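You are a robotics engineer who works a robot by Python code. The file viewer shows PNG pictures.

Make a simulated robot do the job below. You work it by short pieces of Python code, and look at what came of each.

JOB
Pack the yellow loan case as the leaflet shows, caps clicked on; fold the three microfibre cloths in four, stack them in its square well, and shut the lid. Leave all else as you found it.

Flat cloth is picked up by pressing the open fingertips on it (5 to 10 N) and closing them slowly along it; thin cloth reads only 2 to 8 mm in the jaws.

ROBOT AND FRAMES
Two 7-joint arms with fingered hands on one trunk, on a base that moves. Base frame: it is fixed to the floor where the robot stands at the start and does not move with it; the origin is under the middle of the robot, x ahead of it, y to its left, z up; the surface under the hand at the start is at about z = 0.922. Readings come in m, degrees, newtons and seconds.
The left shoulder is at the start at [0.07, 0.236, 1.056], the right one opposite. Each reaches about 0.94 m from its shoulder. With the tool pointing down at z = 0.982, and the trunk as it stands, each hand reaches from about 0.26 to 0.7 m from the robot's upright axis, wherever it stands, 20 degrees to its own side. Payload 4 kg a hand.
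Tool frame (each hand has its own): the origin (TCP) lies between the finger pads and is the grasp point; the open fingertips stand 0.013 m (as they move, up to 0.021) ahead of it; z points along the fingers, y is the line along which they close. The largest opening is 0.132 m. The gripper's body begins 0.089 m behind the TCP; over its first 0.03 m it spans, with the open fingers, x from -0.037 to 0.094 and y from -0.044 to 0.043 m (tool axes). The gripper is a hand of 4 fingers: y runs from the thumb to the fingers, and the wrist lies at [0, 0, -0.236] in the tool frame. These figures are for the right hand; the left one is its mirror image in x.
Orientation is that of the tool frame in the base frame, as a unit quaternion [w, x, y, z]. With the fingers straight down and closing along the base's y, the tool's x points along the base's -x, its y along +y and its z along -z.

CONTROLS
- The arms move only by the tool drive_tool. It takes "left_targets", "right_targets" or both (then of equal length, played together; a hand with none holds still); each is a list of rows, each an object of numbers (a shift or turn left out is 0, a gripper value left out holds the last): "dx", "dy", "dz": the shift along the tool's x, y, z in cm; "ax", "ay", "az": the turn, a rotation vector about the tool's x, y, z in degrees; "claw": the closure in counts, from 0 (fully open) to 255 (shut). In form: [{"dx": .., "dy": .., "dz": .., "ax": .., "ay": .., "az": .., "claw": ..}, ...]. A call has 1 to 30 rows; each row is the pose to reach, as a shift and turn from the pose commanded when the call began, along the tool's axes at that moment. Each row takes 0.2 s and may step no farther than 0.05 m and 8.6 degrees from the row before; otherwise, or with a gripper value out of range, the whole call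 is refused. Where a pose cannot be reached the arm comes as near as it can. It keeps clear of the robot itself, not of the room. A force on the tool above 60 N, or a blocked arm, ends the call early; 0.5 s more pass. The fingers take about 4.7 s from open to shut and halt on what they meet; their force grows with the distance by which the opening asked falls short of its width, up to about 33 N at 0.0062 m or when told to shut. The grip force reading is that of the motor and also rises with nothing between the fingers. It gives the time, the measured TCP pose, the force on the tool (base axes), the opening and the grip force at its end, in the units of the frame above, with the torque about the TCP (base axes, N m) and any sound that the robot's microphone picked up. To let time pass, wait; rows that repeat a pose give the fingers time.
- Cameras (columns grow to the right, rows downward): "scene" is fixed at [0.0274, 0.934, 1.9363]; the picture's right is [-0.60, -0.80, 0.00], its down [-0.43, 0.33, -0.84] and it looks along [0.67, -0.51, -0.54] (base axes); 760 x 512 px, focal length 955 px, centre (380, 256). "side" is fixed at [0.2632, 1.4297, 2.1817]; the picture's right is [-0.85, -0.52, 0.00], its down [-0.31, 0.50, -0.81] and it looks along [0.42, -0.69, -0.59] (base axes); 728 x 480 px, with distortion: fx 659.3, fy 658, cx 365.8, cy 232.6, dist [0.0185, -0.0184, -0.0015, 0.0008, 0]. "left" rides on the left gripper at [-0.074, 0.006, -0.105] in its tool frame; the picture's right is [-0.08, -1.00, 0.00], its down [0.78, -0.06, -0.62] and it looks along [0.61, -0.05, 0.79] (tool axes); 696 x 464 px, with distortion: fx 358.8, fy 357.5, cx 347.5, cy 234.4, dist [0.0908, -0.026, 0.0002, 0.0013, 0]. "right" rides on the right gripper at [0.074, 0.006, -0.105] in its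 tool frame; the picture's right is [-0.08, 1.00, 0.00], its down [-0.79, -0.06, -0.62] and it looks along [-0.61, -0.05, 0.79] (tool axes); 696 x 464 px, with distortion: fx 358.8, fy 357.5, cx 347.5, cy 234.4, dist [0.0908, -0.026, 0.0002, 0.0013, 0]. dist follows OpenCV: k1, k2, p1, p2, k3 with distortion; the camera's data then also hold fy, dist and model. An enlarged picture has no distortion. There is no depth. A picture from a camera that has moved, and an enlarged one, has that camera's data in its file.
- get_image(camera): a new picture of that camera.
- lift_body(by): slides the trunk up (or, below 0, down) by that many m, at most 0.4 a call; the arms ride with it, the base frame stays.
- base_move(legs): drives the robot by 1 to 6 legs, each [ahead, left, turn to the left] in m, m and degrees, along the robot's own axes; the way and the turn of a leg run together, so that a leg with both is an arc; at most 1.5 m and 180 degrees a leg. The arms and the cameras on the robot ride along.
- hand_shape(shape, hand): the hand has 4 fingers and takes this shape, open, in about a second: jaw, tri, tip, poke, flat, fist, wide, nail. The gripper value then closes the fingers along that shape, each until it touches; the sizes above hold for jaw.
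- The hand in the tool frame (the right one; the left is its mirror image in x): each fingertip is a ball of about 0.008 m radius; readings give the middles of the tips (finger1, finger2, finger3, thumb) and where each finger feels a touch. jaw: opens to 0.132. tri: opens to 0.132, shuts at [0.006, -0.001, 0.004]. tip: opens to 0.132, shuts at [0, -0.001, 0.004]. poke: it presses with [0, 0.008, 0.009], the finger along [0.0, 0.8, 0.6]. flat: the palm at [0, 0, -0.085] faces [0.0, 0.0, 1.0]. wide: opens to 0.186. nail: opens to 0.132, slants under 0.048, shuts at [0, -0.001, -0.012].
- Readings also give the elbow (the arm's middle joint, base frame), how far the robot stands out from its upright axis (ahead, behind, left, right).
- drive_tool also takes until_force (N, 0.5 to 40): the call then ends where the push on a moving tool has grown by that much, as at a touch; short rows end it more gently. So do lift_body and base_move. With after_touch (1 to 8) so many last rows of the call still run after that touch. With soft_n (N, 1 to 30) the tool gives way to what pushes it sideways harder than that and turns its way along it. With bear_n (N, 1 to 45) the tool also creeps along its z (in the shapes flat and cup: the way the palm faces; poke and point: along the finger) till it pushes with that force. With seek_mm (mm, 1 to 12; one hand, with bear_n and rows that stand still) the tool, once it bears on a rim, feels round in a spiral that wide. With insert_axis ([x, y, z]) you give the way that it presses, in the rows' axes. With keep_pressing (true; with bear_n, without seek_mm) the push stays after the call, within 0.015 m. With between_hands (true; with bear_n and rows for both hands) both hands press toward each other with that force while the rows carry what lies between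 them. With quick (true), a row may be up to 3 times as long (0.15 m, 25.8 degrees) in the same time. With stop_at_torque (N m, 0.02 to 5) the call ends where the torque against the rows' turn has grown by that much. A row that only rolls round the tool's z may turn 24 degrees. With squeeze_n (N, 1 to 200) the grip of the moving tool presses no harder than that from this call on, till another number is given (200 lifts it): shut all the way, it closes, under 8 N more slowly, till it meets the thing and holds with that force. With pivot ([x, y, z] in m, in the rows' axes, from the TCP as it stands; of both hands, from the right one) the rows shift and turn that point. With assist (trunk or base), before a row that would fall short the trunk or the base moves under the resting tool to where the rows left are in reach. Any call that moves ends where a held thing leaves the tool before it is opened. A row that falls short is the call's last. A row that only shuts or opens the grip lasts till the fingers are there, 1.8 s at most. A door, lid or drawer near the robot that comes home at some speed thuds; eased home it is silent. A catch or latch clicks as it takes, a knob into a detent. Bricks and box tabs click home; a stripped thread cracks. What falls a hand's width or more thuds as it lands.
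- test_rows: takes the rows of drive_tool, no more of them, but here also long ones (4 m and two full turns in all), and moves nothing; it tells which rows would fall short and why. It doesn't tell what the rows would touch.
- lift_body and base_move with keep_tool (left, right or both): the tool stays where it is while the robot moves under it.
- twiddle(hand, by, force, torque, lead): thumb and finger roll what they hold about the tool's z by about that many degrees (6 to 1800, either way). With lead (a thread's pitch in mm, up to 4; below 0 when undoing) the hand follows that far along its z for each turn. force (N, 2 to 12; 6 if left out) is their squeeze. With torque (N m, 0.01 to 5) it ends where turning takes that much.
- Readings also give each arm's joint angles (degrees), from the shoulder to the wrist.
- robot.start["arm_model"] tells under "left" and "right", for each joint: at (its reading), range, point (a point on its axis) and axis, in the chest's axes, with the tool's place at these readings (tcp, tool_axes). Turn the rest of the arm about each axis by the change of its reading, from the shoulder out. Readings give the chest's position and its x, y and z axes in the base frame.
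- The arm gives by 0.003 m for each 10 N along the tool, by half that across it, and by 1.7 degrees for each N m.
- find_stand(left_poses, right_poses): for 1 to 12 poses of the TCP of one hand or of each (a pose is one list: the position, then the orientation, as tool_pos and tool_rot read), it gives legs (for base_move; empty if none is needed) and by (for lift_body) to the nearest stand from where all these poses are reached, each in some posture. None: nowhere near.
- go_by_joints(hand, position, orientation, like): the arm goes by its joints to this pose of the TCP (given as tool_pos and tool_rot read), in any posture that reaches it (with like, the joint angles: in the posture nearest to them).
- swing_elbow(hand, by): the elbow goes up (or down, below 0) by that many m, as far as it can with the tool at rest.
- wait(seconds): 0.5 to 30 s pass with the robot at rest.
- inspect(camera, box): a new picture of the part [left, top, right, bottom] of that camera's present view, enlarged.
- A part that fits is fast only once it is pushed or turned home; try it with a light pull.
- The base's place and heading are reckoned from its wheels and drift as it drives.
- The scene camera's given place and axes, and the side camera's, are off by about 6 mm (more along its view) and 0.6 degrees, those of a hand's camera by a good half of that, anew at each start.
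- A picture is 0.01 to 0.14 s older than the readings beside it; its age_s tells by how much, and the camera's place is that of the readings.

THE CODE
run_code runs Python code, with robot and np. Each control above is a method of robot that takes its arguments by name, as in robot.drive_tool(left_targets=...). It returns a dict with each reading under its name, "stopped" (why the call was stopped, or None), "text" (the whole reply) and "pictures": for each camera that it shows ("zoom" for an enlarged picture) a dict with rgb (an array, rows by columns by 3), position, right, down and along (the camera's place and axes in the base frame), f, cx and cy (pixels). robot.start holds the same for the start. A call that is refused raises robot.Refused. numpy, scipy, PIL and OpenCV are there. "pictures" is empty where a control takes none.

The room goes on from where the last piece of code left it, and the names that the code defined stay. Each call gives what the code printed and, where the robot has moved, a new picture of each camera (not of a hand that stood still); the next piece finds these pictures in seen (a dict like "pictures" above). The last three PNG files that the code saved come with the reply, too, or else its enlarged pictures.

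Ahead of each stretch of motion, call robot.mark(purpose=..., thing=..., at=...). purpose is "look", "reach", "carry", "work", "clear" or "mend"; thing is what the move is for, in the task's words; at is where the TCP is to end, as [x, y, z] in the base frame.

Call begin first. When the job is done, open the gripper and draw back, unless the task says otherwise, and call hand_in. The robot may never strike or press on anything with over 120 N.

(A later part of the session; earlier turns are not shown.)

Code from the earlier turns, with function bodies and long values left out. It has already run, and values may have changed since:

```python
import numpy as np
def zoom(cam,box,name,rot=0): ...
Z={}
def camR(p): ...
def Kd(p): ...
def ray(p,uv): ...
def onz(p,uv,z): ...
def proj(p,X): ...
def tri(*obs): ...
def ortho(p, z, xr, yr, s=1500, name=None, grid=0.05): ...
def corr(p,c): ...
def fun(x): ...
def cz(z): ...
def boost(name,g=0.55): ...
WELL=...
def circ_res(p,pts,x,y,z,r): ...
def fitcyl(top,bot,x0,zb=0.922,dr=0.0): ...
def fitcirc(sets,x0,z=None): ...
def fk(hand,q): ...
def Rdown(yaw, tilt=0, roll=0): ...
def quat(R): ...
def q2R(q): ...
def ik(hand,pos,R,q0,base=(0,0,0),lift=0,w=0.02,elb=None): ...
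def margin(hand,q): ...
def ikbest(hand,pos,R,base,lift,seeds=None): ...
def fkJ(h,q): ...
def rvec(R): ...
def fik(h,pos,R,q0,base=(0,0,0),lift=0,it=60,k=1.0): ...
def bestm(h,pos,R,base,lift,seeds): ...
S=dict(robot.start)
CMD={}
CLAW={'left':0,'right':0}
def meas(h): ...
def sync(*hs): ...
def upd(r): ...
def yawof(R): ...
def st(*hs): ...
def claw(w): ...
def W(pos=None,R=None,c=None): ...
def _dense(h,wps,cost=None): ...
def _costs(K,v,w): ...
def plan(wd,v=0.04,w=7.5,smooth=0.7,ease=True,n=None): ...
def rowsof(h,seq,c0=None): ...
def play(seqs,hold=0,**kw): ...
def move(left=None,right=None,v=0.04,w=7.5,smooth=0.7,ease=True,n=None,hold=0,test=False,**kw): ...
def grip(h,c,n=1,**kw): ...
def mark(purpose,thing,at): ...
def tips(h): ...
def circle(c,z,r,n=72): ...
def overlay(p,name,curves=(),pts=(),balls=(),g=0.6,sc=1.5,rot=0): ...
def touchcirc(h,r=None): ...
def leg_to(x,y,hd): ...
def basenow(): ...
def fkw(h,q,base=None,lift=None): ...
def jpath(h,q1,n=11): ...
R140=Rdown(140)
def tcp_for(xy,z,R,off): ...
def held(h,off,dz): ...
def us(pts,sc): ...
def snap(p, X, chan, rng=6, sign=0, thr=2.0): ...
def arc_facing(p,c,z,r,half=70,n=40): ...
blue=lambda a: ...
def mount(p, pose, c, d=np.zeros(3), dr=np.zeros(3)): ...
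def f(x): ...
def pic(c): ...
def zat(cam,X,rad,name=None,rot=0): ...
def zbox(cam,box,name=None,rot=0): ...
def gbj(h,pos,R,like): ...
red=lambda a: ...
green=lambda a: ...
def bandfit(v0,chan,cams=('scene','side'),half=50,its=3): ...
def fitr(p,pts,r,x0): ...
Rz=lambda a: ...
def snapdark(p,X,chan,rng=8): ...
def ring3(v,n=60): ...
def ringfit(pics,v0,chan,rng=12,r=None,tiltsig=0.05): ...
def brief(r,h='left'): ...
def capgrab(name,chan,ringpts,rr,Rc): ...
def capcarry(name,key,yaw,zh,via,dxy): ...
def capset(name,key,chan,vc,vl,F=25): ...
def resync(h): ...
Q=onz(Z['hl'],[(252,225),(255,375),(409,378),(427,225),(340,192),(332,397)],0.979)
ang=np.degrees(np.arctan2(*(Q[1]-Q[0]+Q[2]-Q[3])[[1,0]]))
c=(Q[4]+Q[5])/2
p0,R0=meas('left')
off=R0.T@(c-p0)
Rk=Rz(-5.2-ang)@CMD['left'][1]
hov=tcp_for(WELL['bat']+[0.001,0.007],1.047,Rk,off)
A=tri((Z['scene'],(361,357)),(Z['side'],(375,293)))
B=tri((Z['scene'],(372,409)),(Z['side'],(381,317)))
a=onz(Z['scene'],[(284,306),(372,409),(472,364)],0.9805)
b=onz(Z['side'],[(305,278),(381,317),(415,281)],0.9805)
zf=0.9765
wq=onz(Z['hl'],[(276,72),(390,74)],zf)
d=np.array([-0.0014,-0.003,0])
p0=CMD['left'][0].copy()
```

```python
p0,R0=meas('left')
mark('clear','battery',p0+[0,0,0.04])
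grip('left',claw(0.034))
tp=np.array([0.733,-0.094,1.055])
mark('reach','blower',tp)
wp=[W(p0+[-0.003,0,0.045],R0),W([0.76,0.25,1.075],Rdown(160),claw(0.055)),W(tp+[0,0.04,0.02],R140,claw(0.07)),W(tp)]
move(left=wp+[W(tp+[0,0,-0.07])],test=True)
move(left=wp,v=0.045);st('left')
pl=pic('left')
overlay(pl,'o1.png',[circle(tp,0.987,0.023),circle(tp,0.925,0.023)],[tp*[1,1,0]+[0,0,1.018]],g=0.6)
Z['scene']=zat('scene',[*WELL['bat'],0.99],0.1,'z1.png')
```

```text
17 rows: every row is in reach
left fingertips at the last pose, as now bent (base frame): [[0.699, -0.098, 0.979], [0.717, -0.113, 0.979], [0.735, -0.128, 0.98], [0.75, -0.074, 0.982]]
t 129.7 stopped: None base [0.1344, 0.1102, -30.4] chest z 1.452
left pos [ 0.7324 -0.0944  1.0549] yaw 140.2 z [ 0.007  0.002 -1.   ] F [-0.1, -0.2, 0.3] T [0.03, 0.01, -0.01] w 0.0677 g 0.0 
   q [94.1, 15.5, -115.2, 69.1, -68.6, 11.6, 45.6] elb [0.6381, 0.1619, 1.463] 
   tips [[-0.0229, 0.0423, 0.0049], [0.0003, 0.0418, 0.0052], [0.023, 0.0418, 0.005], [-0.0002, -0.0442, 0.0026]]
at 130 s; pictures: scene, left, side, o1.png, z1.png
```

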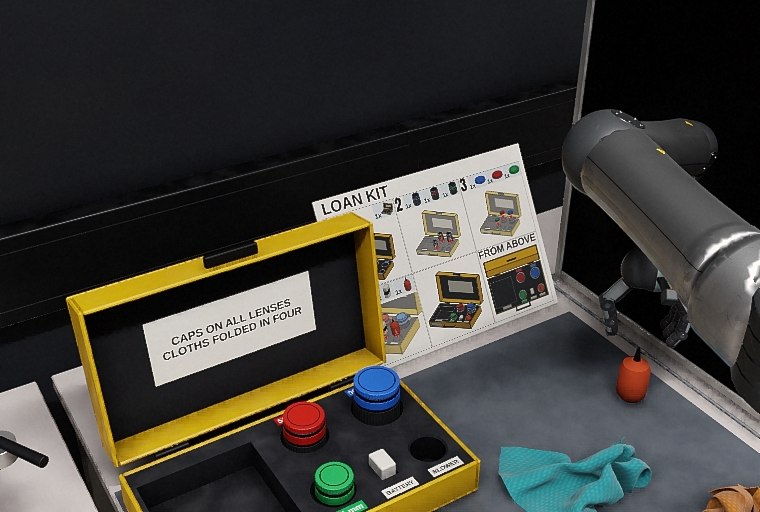

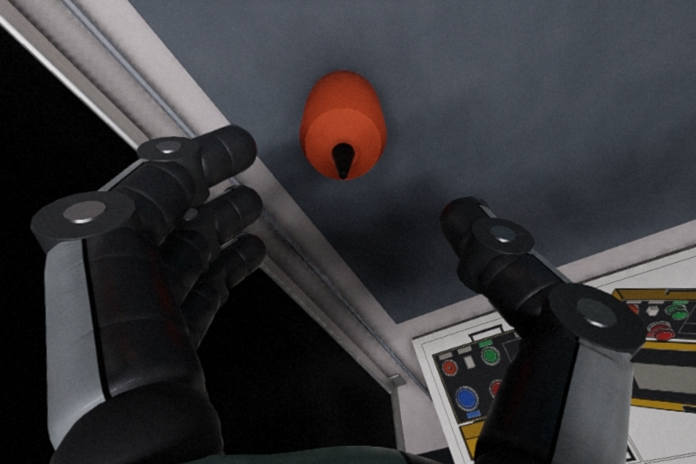

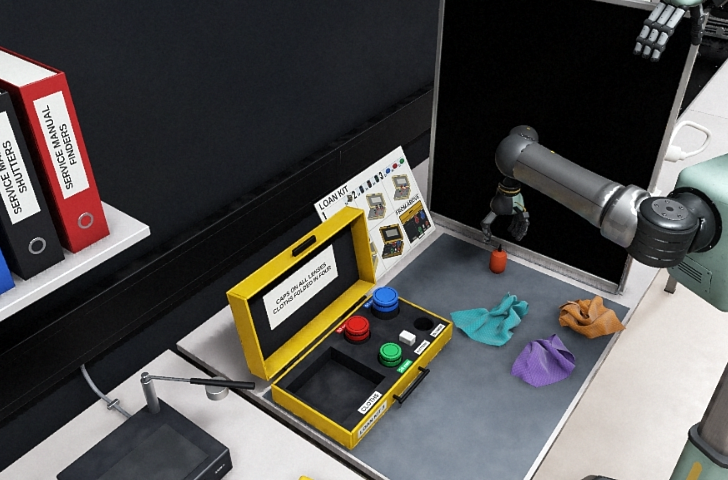

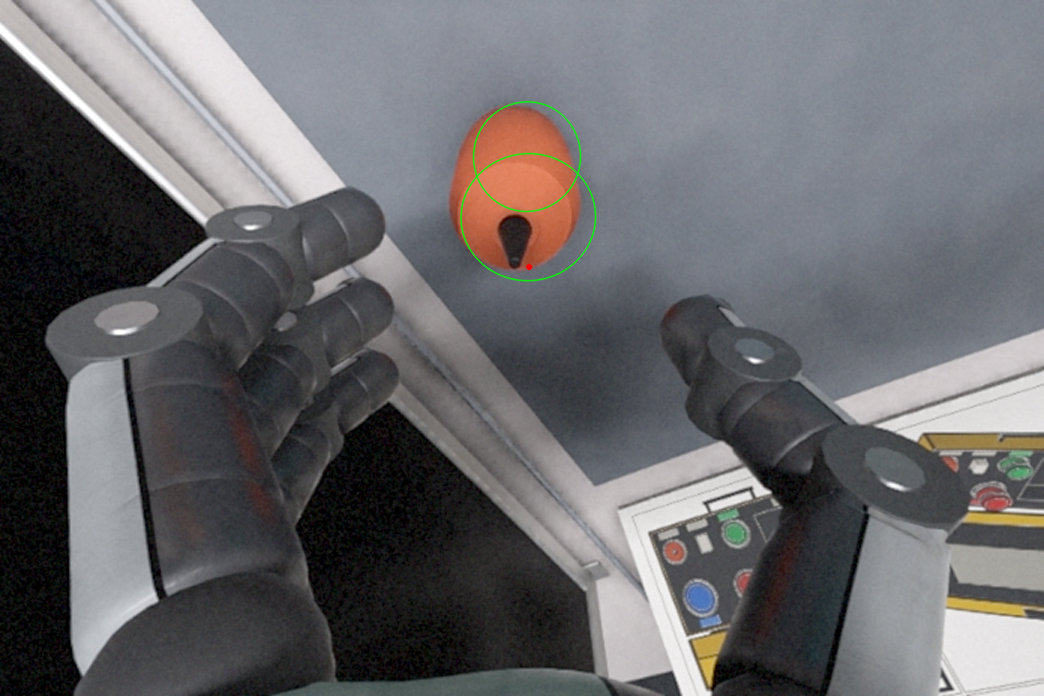

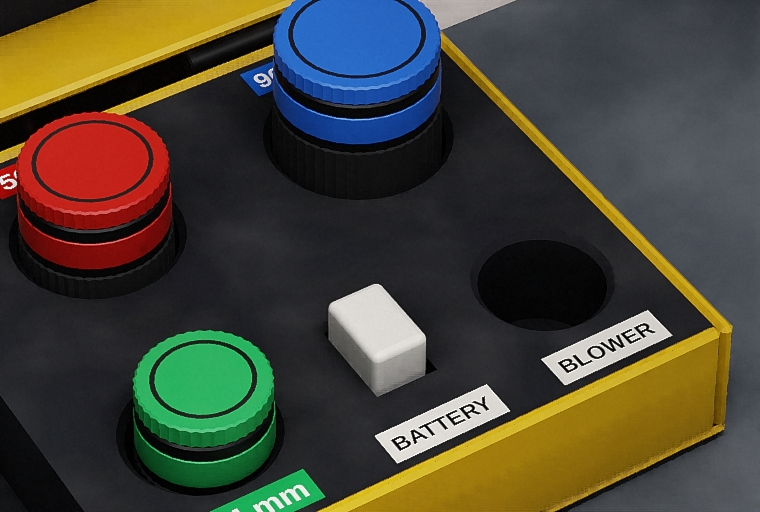

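```python
p=cz('sA');ax=np.array([0.7313,-0.0992])
for uv in [(580,263),(660,270),(570,272),(666,287),(565,300),(664,310),(559,345),(655,355),(567,372),(645,378)]:
    d=ray(p,uv)[0];o=p['position'];t=((ax-o[:2])@d[:2])/(d[:2]@d[:2]);X=o+d*t;print(uv,'r %.4f z %.4f'%(np.linalg.norm(X[:2]-ax),X[2]))
v=fitcirc([(pl,us([(461,215),(480,172),(516,162),(555,175),(571,215),(552,255),(480,255)],1.5))],[0.73,-0.1,0.019,0.99],z=0.989)[0];print(v,onz(pl,us((515,263),1.5),1.016))
```

```text
(580, 263) r 0.0189 z 0.9842
(660, 270) r 0.0194 z 0.9899
(570, 272) r 0.0230 z 0.9775
(666, 287) r 0.0237 z 0.9804
(565, 300) r 0.0230 z 0.9594
(664, 310) r 0.0249 z 0.9660
(559, 345) r 0.0221 z 0.9301
(655, 355) r 0.0249 z 0.9367
(567, 372) r 0.0159 z 0.9137
(645, 378) r 0.0223 z 0.9207
[ 0.7287 -0.0959  0.0188] [ 0.7306 -0.0973  1.016 ]
at 130 s; pictures: none, as the robot has not moved
```

```python
tp=np.array([0.7297,-0.0966,0.9785])+R140@np.array([0.001,-0.0005,0])
mark('reach','blower',tp)
move(left=[W(tp+[0,0,0.04],R140),W(tp,None,claw(0.062))],v=0.025,smooth=0.3)
r=grip('left',255,squeeze_n=9);brief(r);print(touchcirc('left'))
```

```text
clock: 133.7
left_tool_pos: [0.7301, -0.0974, 0.9774]
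left_tool_rot: [0.001, 0.94, -0.341, 0.0]
left_wrist_force: [0.2, 0.0, 0.3]
left_mean force: [0.1, 0.04, 0.4]
left_ft_torque: [0.01, 0.03, -0.01]
left_width: 0.0355
left_gripper_force: 6.3
left_fingertips: [[-0.0232, 0.0178, 0.0054], [0.0002, 0.0281, 0.0044], [0.0229, 0.0197, 0.0048], [-0.0006, -0.0297, 0.003]]
left_touch: [[-0.0168, 0.014, 0.0055], [0.0003, 0.0209, 0.0046], [0.0185, 0.0166, 0.0061], [-0.0006, -0.0232, 0.0041]]
left_joint angles: [85.9, 12.2, -117.2, 61.0, -63.0, 9.5, 42.7]
left_elbow: [0.6289, 0.145, 1.413]
chest position: [0.1341, 0.1085, 1.452]
(array([ 0.0021, -0.0006,  0.023 ]), array([ 0.9, -1.4,  0.8, -0.3]))
at 134 s; pictures: scene, left, side
```

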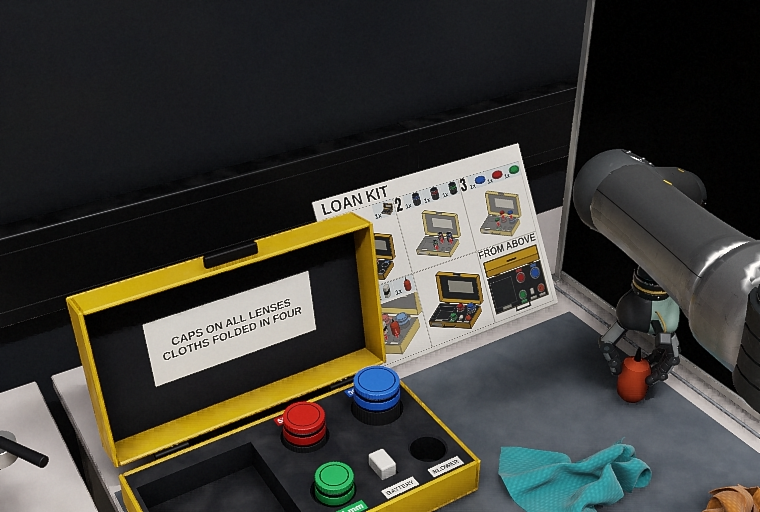

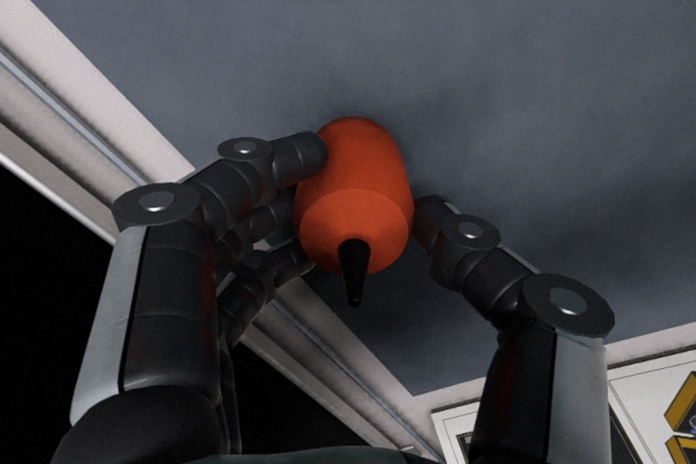

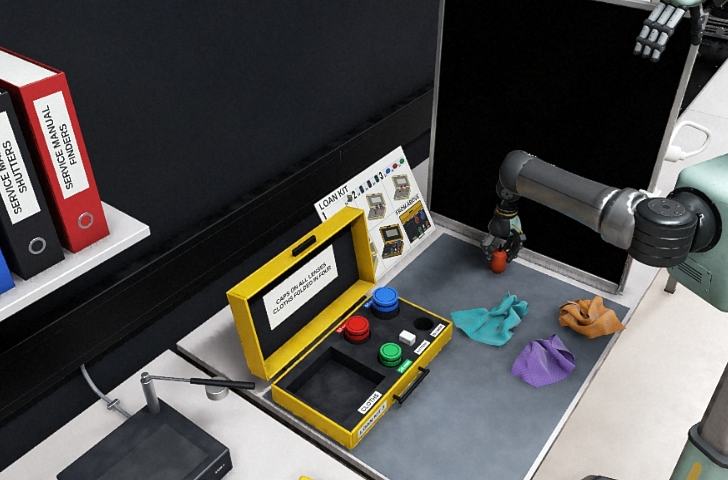

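```python
off=touchcirc('left')[0];p0,R0=meas('left')
hov=tcp_for(WELL['blower']+[0.001,0.0045],1.045,R140,off)
mark('carry','blower',hov)
r=move(left=[W(p0+[0,0.004,0.04]),W([0.755,0.06,1.07]),W(hov+[-0.004,-0.03,0.022]),W(hov)],v=0.04);st('left');print(S['left_touch'],touchcirc('left'))
for cam,nm in (('scene','z1.png'),('side','z2.png')):
    Z[cam]=zat(cam,[*WELL['blower'],1.03],0.07,nm);boost(nm,0.6)
Z['hl']=zbox('left',[250,60,460,200],'z3.png');boost('z3.png',0.5)
```

```text
t 137.5 stopped: None base [0.1344, 0.1102, -30.4] chest z 1.4547
left pos [0.7864 0.282  1.0455] yaw 139.8 z [ 0.003  0.003 -1.   ] F [0.1, 0.0, 0.0] T [0.01, 0.04, 0.01] w 0.032 g 9.5 
   q [102.3, 67.9, -124.3, 93.7, -66.9, 2.7, 15.2] elb [0.6008, 0.47, 1.4709] 
   tips [[-0.0229, 0.0155, 0.0043], [-0.0002, 0.0266, 0.0041], [0.0232, 0.0191, 0.0048], [-0.0002, -0.0276, 0.003]]
[[-0.0178, 0.0116, 0.0055], [0.0, 0.0201, 0.0048], [0.0174, 0.0148, 0.005], [-0.0002, -0.0206, 0.0034]] (array([0.001 , 0.0002, 0.0212]), array([ 0.8, -1.3,  0.8, -0.3]))
at 138 s; pictures: scene, left, side, z1.png, z2.png, z3.png
```

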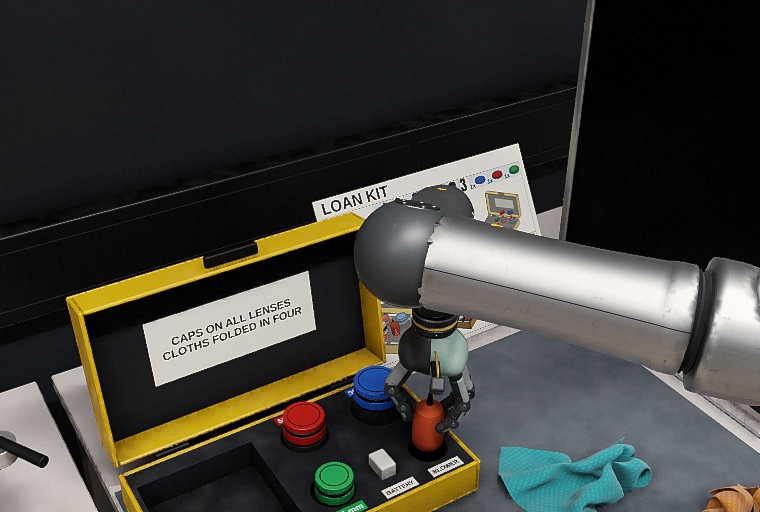

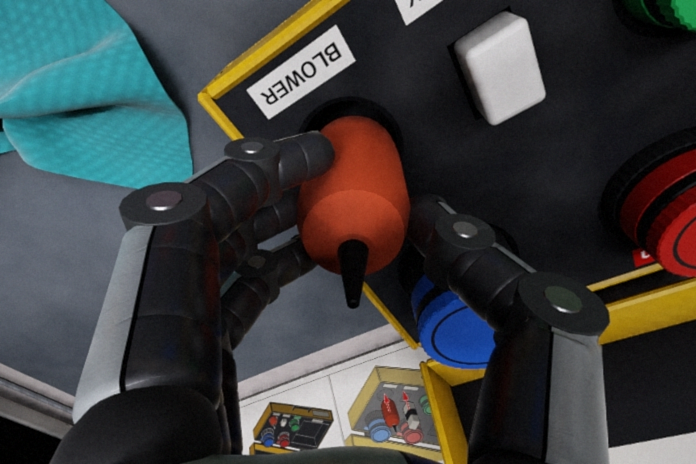

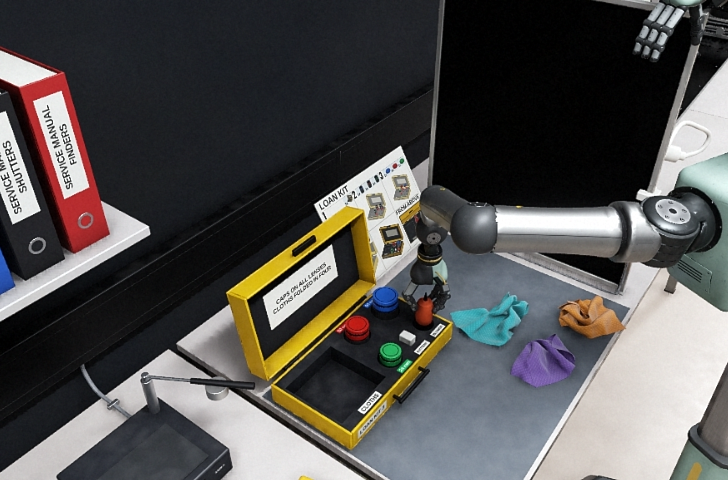

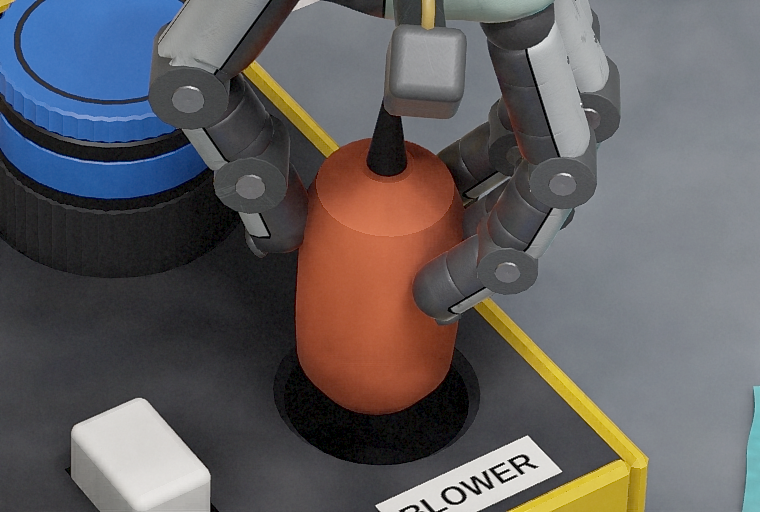

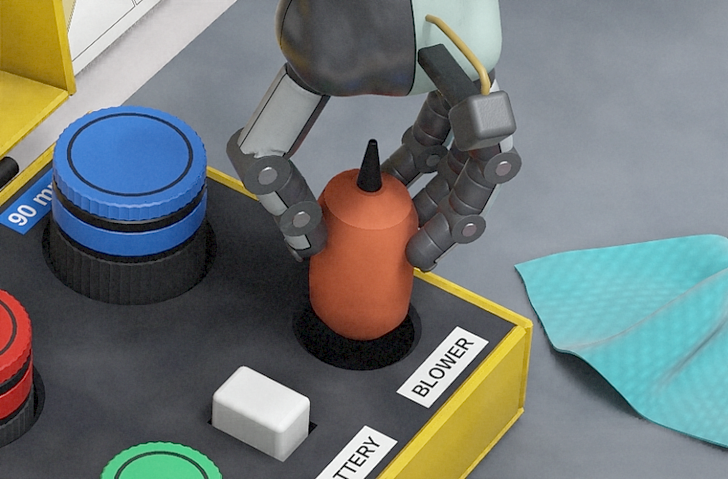

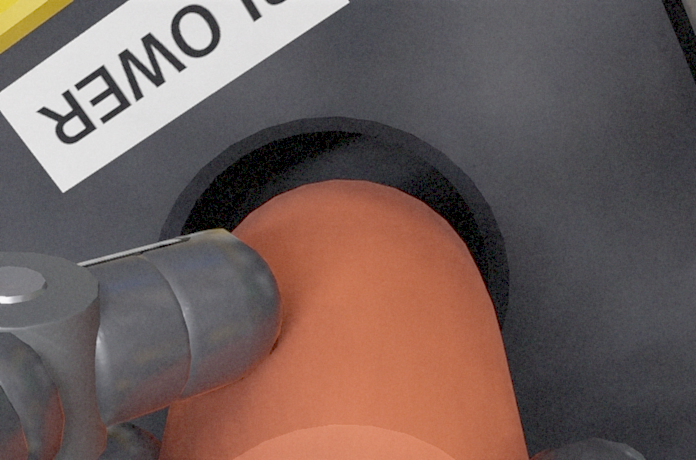

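```python
v,e=fitcirc([(Z['scene'],[(317,188),(454,188),(388,237),(340,224),(435,224),(340,150)]),(Z['side'],[(324,197),(413,200),(370,230),(340,221),(400,221),(345,173)])],[0.788,0.277,0.019,1.06]);print(v,e,WELL['blower'])
a=fitr(Z['hl'],[(160,235),(200,165),(265,127),(335,117),(420,135),(480,185),(509,270),(503,330)],0.028,[0.79,0.28,0.977]);print('well (told)',a,'blower (told)',held('left',touchcirc('left')[0],0.05))
d=np.r_[0.5*(WELL['blower']-v[:2])+0.5*(a[:2]-held('left',touchcirc('left')[0],0.05)[:2]),0];print(d)
assert np.linalg.norm(d)<0.004
p0=CMD['left'][0].copy()
mark('carry','blower',p0+d+[0,0,-0.054])
r=move(left=[W(p0+d+[0,0,-0.006]),W(p0+d+[0,0,-0.062])],v=0.01,smooth=0.2,until_force=2.5);st('left');print(S['left_touch'])
for cam,nm in (('scene','z1.png'),('side','z2.png')):
    Z[cam]=zat(cam,[*WELL['blower'],1.0],0.06,nm);boost(nm,0.6)
```

```text
[0.7867 0.2778 0.0188 1.0553] [-0.7 -0.5  0.3  0.1  0.   0.3 -0.   0.3  0.4 -0.1 -0.4  0.2] [0.7882 0.2765]
well (told) [0.7885 0.2805 0.9769] blower (told) [0.7872 0.2814 0.9955]
[ 0.0014 -0.0011  0.    ]
STOPPED: stopped in row 8 (left hand): the force on the tool changed by as much as was asked; the commanded pose now lies on the row's line, as far along as the tool got
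t 140.6 stopped: stopped in row 8 (left hand): the force on the tool changed by as much as was asked; the commanded pose now lies on the row's line, as far along as the tool got base [0.1344, 0.1102, -30.4] chest z 1.4547
left pos [0.7883 0.2801 0.9917] yaw 139.8 z [-0.001 -0.002 -1.   ] F [-0.3, -0.2, 1.8] T [0.07, 0.01, 0.01] w 0.0324 g 7.0 
   q [94.2, 64.8, -124.4, 88.8, -59.4, 2.3, 14.2] elb [0.6109, 0.4529, 1.4501] 
   tips [[-0.0229, 0.0155, 0.0043], [-0.0002, 0.0266, 0.0041], [0.0232, 0.0191, 0.0048], [-0.0001, -0.0293, 0.0031]]
[[-0.0188, 0.0116, 0.0063], [-0.0002, 0.02, 0.0051], [0.0201, 0.0145, 0.0066], [0.0003, -0.0233, 0.0045]]
at 141 s; pictures: scene, left, side, z1.png, z2.png
```

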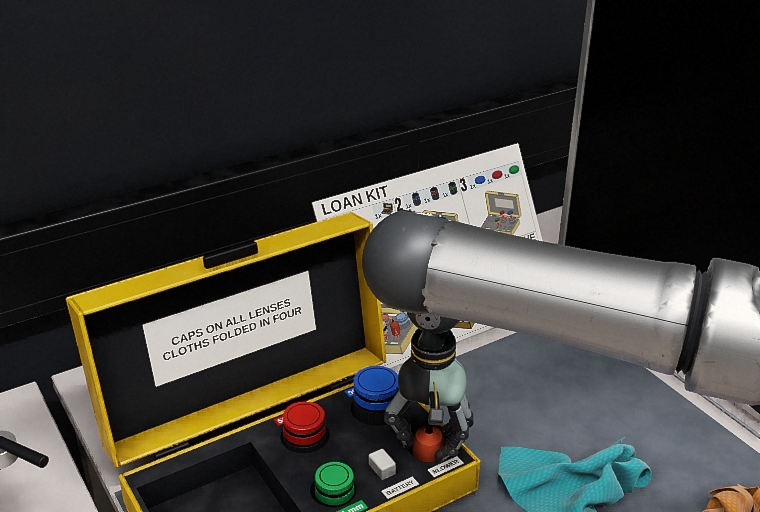

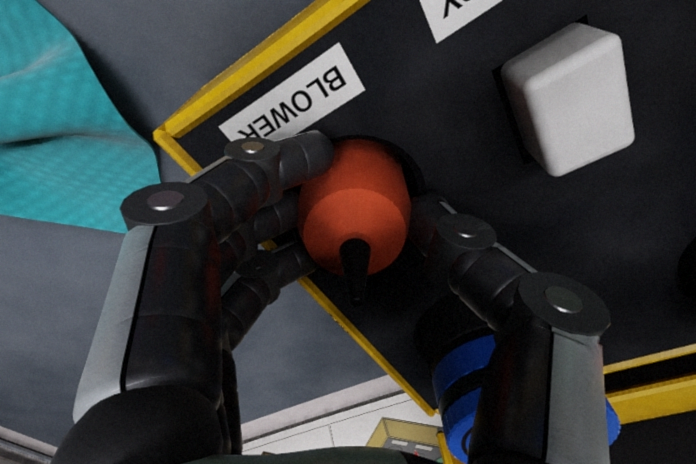

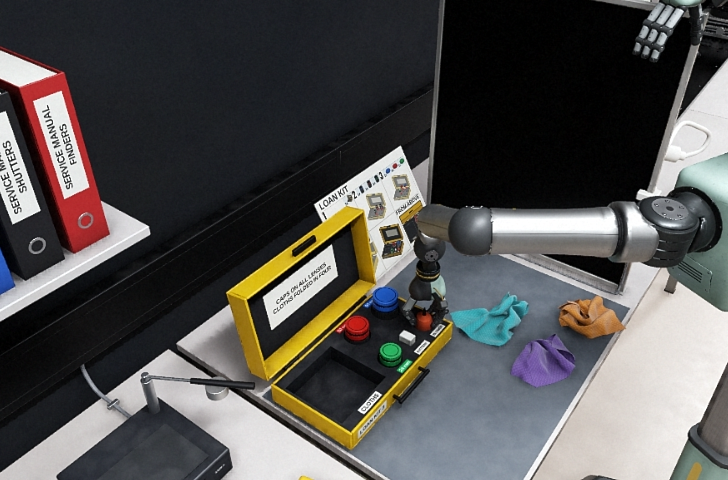

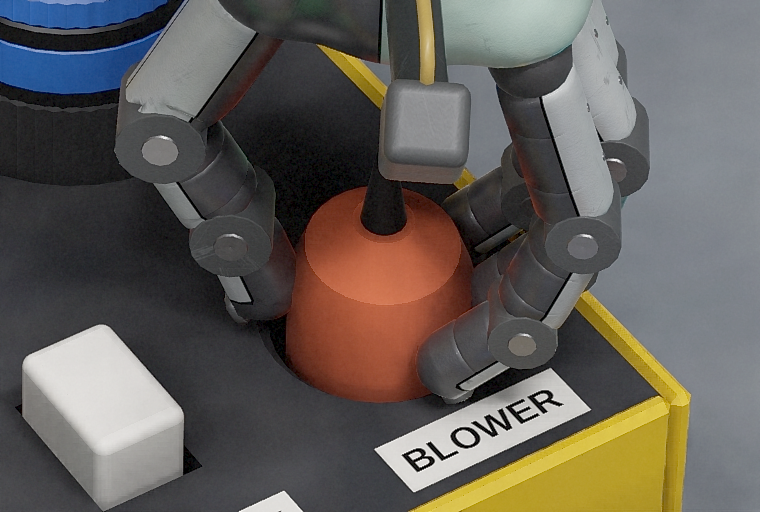

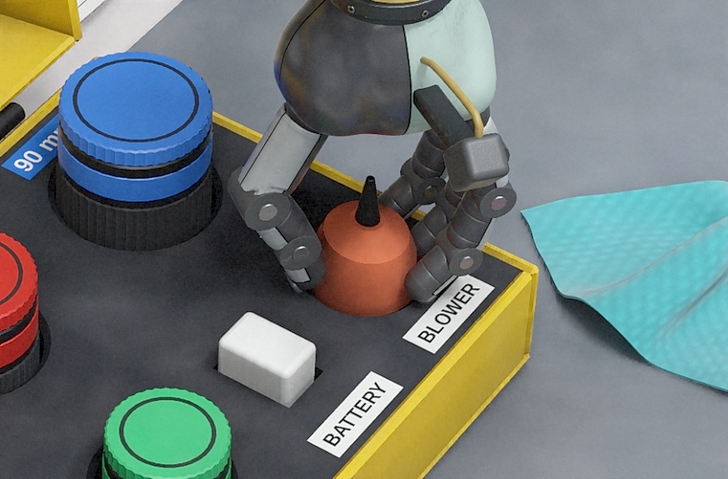

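```python
p0,R0=meas('left');resync('left')
mark('clear','blower',p0+[0,0,0.06])
grip('left',claw(0.058))
tp=np.array([0.745,0.150,1.06])
mark('reach','teal cloth',tp)
Rt=Rdown(95)
move(left=[W(p0+[0,0,0.072],R0),W(tp+[0.01,0.05,0.01],Rdown(110)),W(tp,Rt)],v=0.04);st('left')
r=upd(robot.hand_shape(shape='tip',hand='left'));CLAW['left']=0;brief(r)
pl=pic('left');PLT=pl
ortho(pl,0.926,(0.53,0.83),(-0.04,0.26),3000,'o1.png',0.02)
Z['scene']=zat('scene',[0.85,0.36,0.99],0.11,'z1.png')
```

```text
t 144.9 stopped: None base [0.1344, 0.1102, -30.4] chest z 1.4542
left pos [0.7446 0.1502 1.0614] yaw 95.1 z [-0.002  0.004 -1.   ] F [-0.2, -0.1, 0.2] T [0.02, -0.01, 0.01] w 0.0587 g 0.1 
   q [101.5, 53.3, -121.1, 100.1, -67.6, 2.9, -9.0] elb [0.6391, 0.39, 1.4839] 
   tips [[-0.0226, 0.0376, 0.0055], [0.0, 0.0376, 0.0058], [0.023, 0.0373, 0.0051], [0.0004, -0.0391, 0.0034]]
clock: 145.8
left_tool_pos: [0.7448, 0.1504, 1.0612]
left_tool_rot: [-0.001, 0.738, -0.674, -0.002]
left_wrist_force: [0.1, 0.0, 0.1]
left_ft_torque: [0.0, 0.03, 0.01]
left_width: 0.132
left_gripper_force: 0.0
left_fingertips: [[-0.0233, 0.0979, -0.0075], [0.0007, 0.0727, 0.0065], [0.0229, 0.0986, -0.0083], [0.0002, -0.0727, 0.0046]]
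left_joint angles: [101.4, 53.4, -121.1, 100.1, -67.6, 2.9, -8.9]
left_elbow: [0.6378, 0.3901, 1.4838]
chest position: [0.1343, 0.1102, 1.4542]
at 146 s; pictures: scene, left, side, o1.png, z1.png
```

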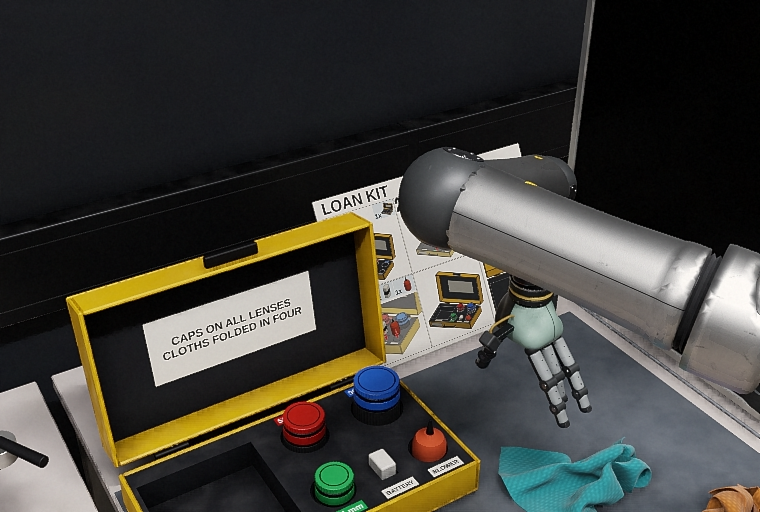

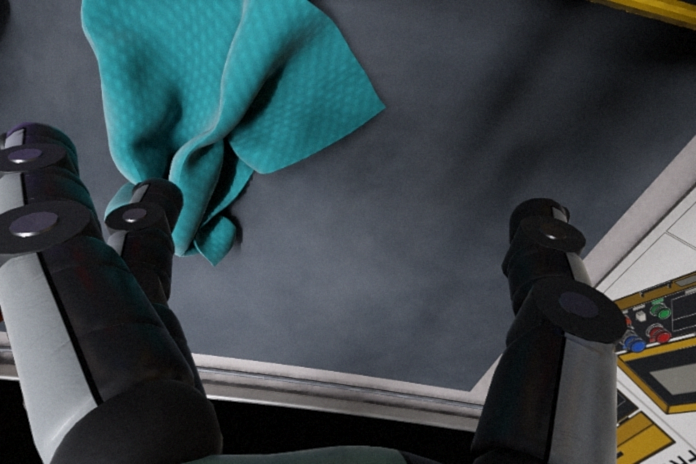

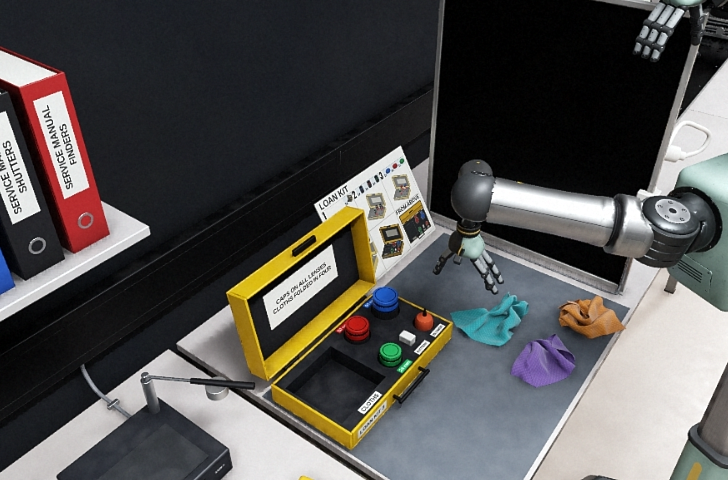

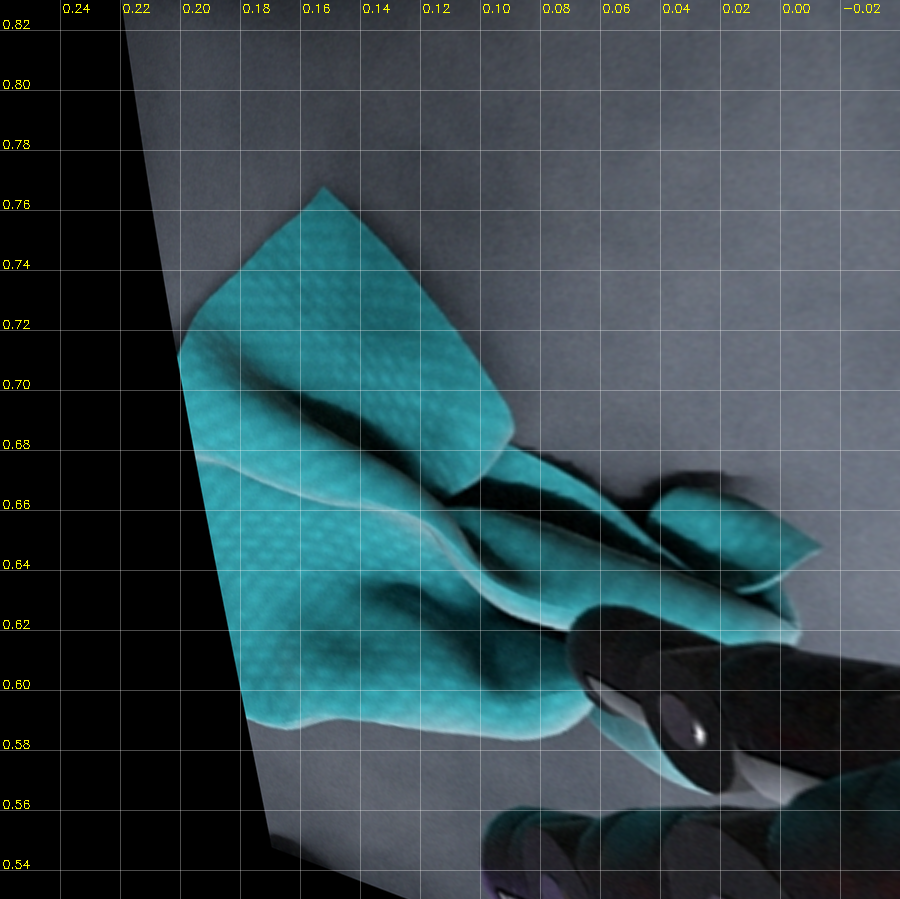

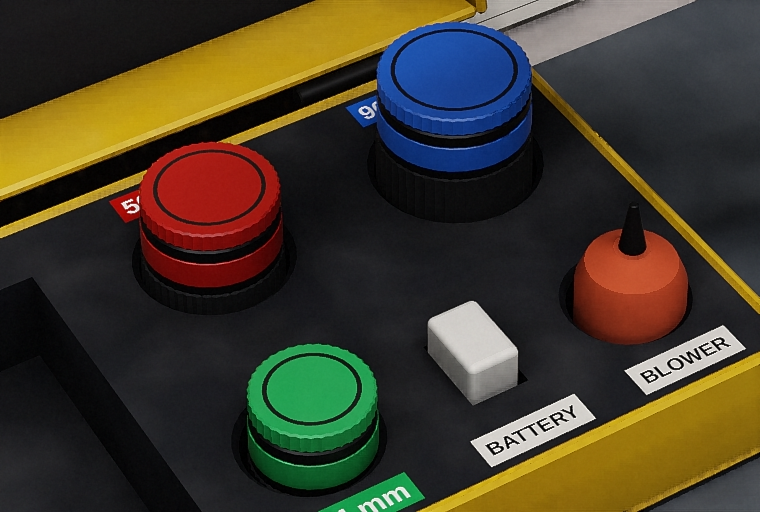

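```python
A=np.array([0.768,0.152]);u=np.array([-1,0.05]);u/=np.linalg.norm(u)
yaw=np.degrees(np.arctan2(-u[0],u[1]));print(yaw)
c=A+u*(0.011+0.0245)
Rt=Rdown(yaw)
mark('reach','teal cloth',[*c,0.938])
move(left=[W([c[0],c[1],0.99],Rt,claw(0.06)),W([c[0],c[1],0.957],Rt,claw(0.033))],v=0.03);st('left')
pl=pic('left')
T=tips('left');print(T)
overlay(pl,'o1.png',pts=[[*t[:2],0.925] for t in T[[1,3]]],balls=T,g=0.7)
ortho(pl,0.925,(0.68,0.8),(0.09,0.21),6000,'o2.png',0.01)
```

```text
87.13759477388825
t 149.5 stopped: None base [0.1344, 0.1102, -30.4] chest z 1.4519
left pos [0.7328 0.1543 0.9579] yaw 87.3 z [ 0.003  0.006 -1.   ] F [0.0, 0.0, 0.4] T [0.0, 0.01, 0.0] w 0.036 g 3.1 
   q [90.7, 49.7, -125.6, 94.7, -55.1, -2.7, -18.2] elb [0.6461, 0.369, 1.4373] 
   tips [[-0.0226, 0.1026, -0.0109], [-0.0001, 0.024, 0.0041], [0.0229, 0.0986, -0.0083], [0.0005, -0.0268, 0.0026]]
[[0.6313 0.1816 0.9687]
 [0.7088 0.1555 0.9537]
 [0.6332 0.136  0.9658]
 [0.7596 0.1526 0.9554]]
at 150 s; pictures: scene, left, side, o1.png, o2.png
```

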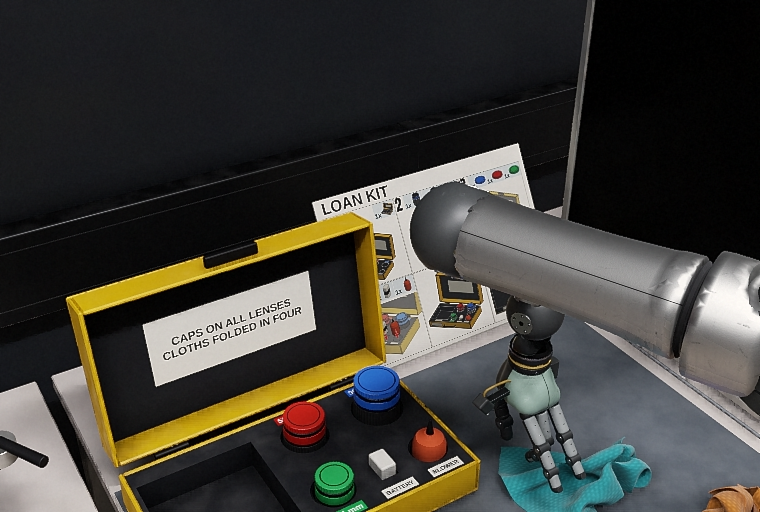

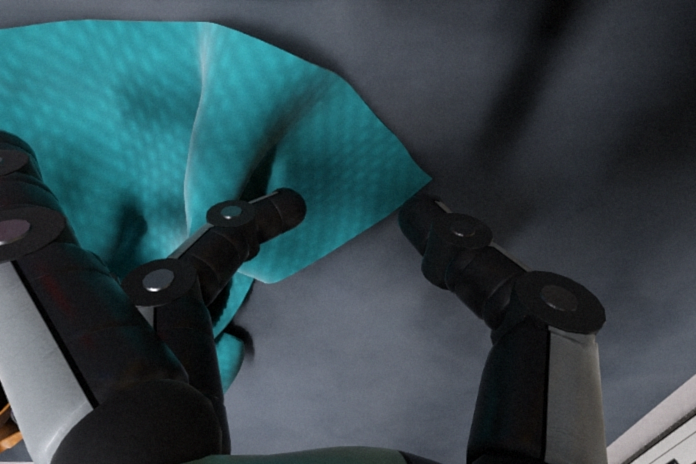

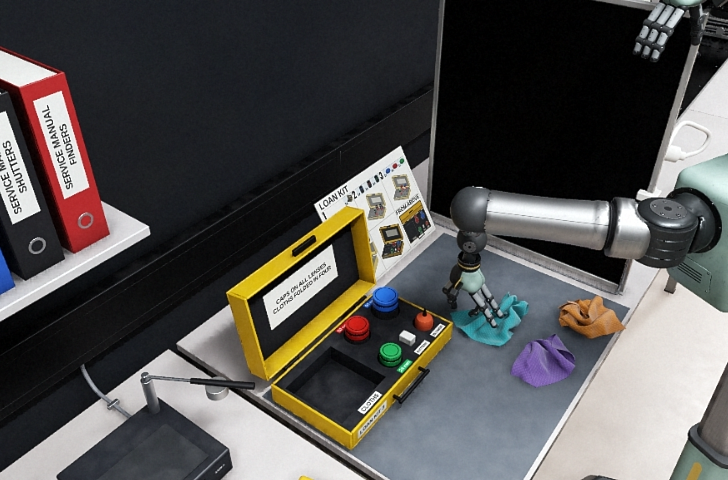

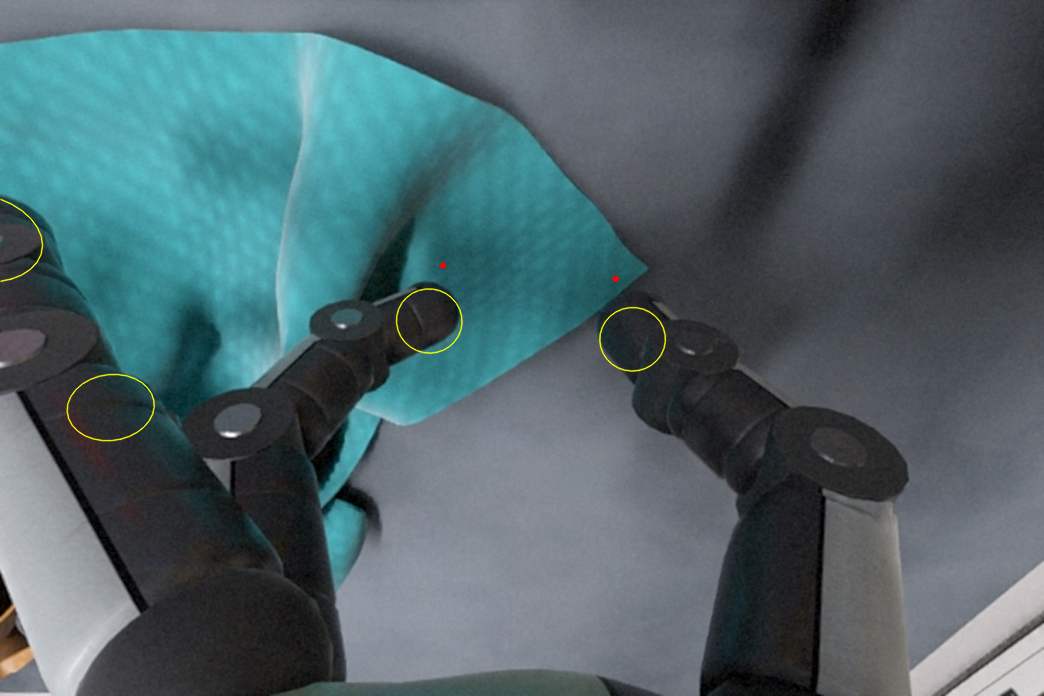

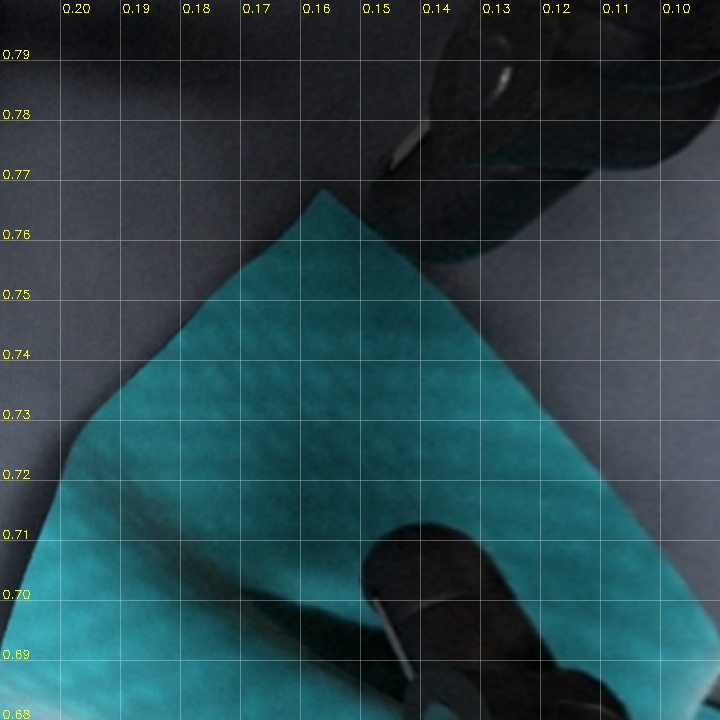

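```python
Rp=Rdown(87.1,0,-1.6)
ft=np.array(S['left_fingertips']);th=Rp@ft[3];fi=Rp@ft[1];print(th,fi)
tp=np.array([0.7575-th[0],0.1555-th[1],0.927])
mark('reach','teal cloth',tp+[0,0,0.01])
r=move(left=[W(tp+[0,0,0.02],Rp),W(tp)],v=0.008,smooth=0.2,until_force=3);brief(r)
def pinch(hs,n=8,F=6,sq=200):
    if isinstance(hs,str): hs=[hs]
    a={h+'_targets':[{'claw':float(c)} for c in np.linspace(CLAW[h],255,n+1)[1:]]+[{'claw':255.0}] for h in hs}
    r=upd(robot.drive_tool(**a,bear_n=F,squeeze_n=sq))
    for h in hs: CLAW[h]=255;resync(h)
    return r
mark('work','teal cloth',meas('left')[0])
r=pinch('left');brief(r)
Z['hl']=zbox('left',[200,100,500,300],'z1.png');boost('z1.png',0.6)
Z['side']=zat('side',[0.73,0.15,0.94],0.08,'z2.png')
```

```text
[ 0.0267 -0.0019 -0.0033] [-0.0241  0.0013 -0.0034]
STOPPED: stopped in row 6 (left hand): the force on the tool changed by as much as was asked; the commanded pose now lies on the row's line, as far along as the tool got
clock: 151.4
left_tool_pos: [0.7313, 0.1574, 0.9351]
left_tool_rot: [-0.008, -0.69, 0.724, 0.012]
left_wrist_force: [-0.2, 0.6, 1.9]
left_ft_torque: [-0.03, -0.02, 0.02]
left_width: 0.0333
left_gripper_force: 0.0
left_fingertips: [[-0.0229, 0.1011, -0.0108], [0.0004, 0.0241, 0.0048], [0.0233, 0.0984, -0.0081], [-0.0007, -0.025, 0.0027]]
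left_joint angles: [87.5, 48.3, -125.5, 90.8, -53.4, -0.9, -20.0]
left_elbow: [0.6471, 0.3621, 1.4228]
chest position: [0.1348, 0.1098, 1.4518]
stopped in row 6 (left hand): the force on the tool changed by as much as was asked; the commanded pose now lies on the row's line, as far along as the tool got
clock: 152.6
left_tool_pos: [0.7293, 0.1578, 0.9343]
left_tool_rot: [-0.009, -0.69, 0.724, 0.012]
left_wrist_force: [-3.1, 0.5, 4.7]
left_ft_torque: [-0.01, -0.06, 0.0]
left_width: 0.0268
left_gripper_force: 0.0
left_fingertips: [[-0.0229, 0.102, -0.0116], [0.0, 0.022, 0.0049], [0.0234, 0.102, -0.0107], [-0.0002, -0.0201, 0.002]]
left_joint angles: [87.2, 48.3, -125.4, 90.6, -53.2, -0.9, -20.2]
left_elbow: [0.647, 0.3619, 1.4222]
chest position: [0.1331, 0.1101, 1.4521]
stopped in row 1 (left hand): the held thing left the tool; the commanded pose is now the measured one
at 153 s; pictures: scene, left, side, z1.png, z2.png
```

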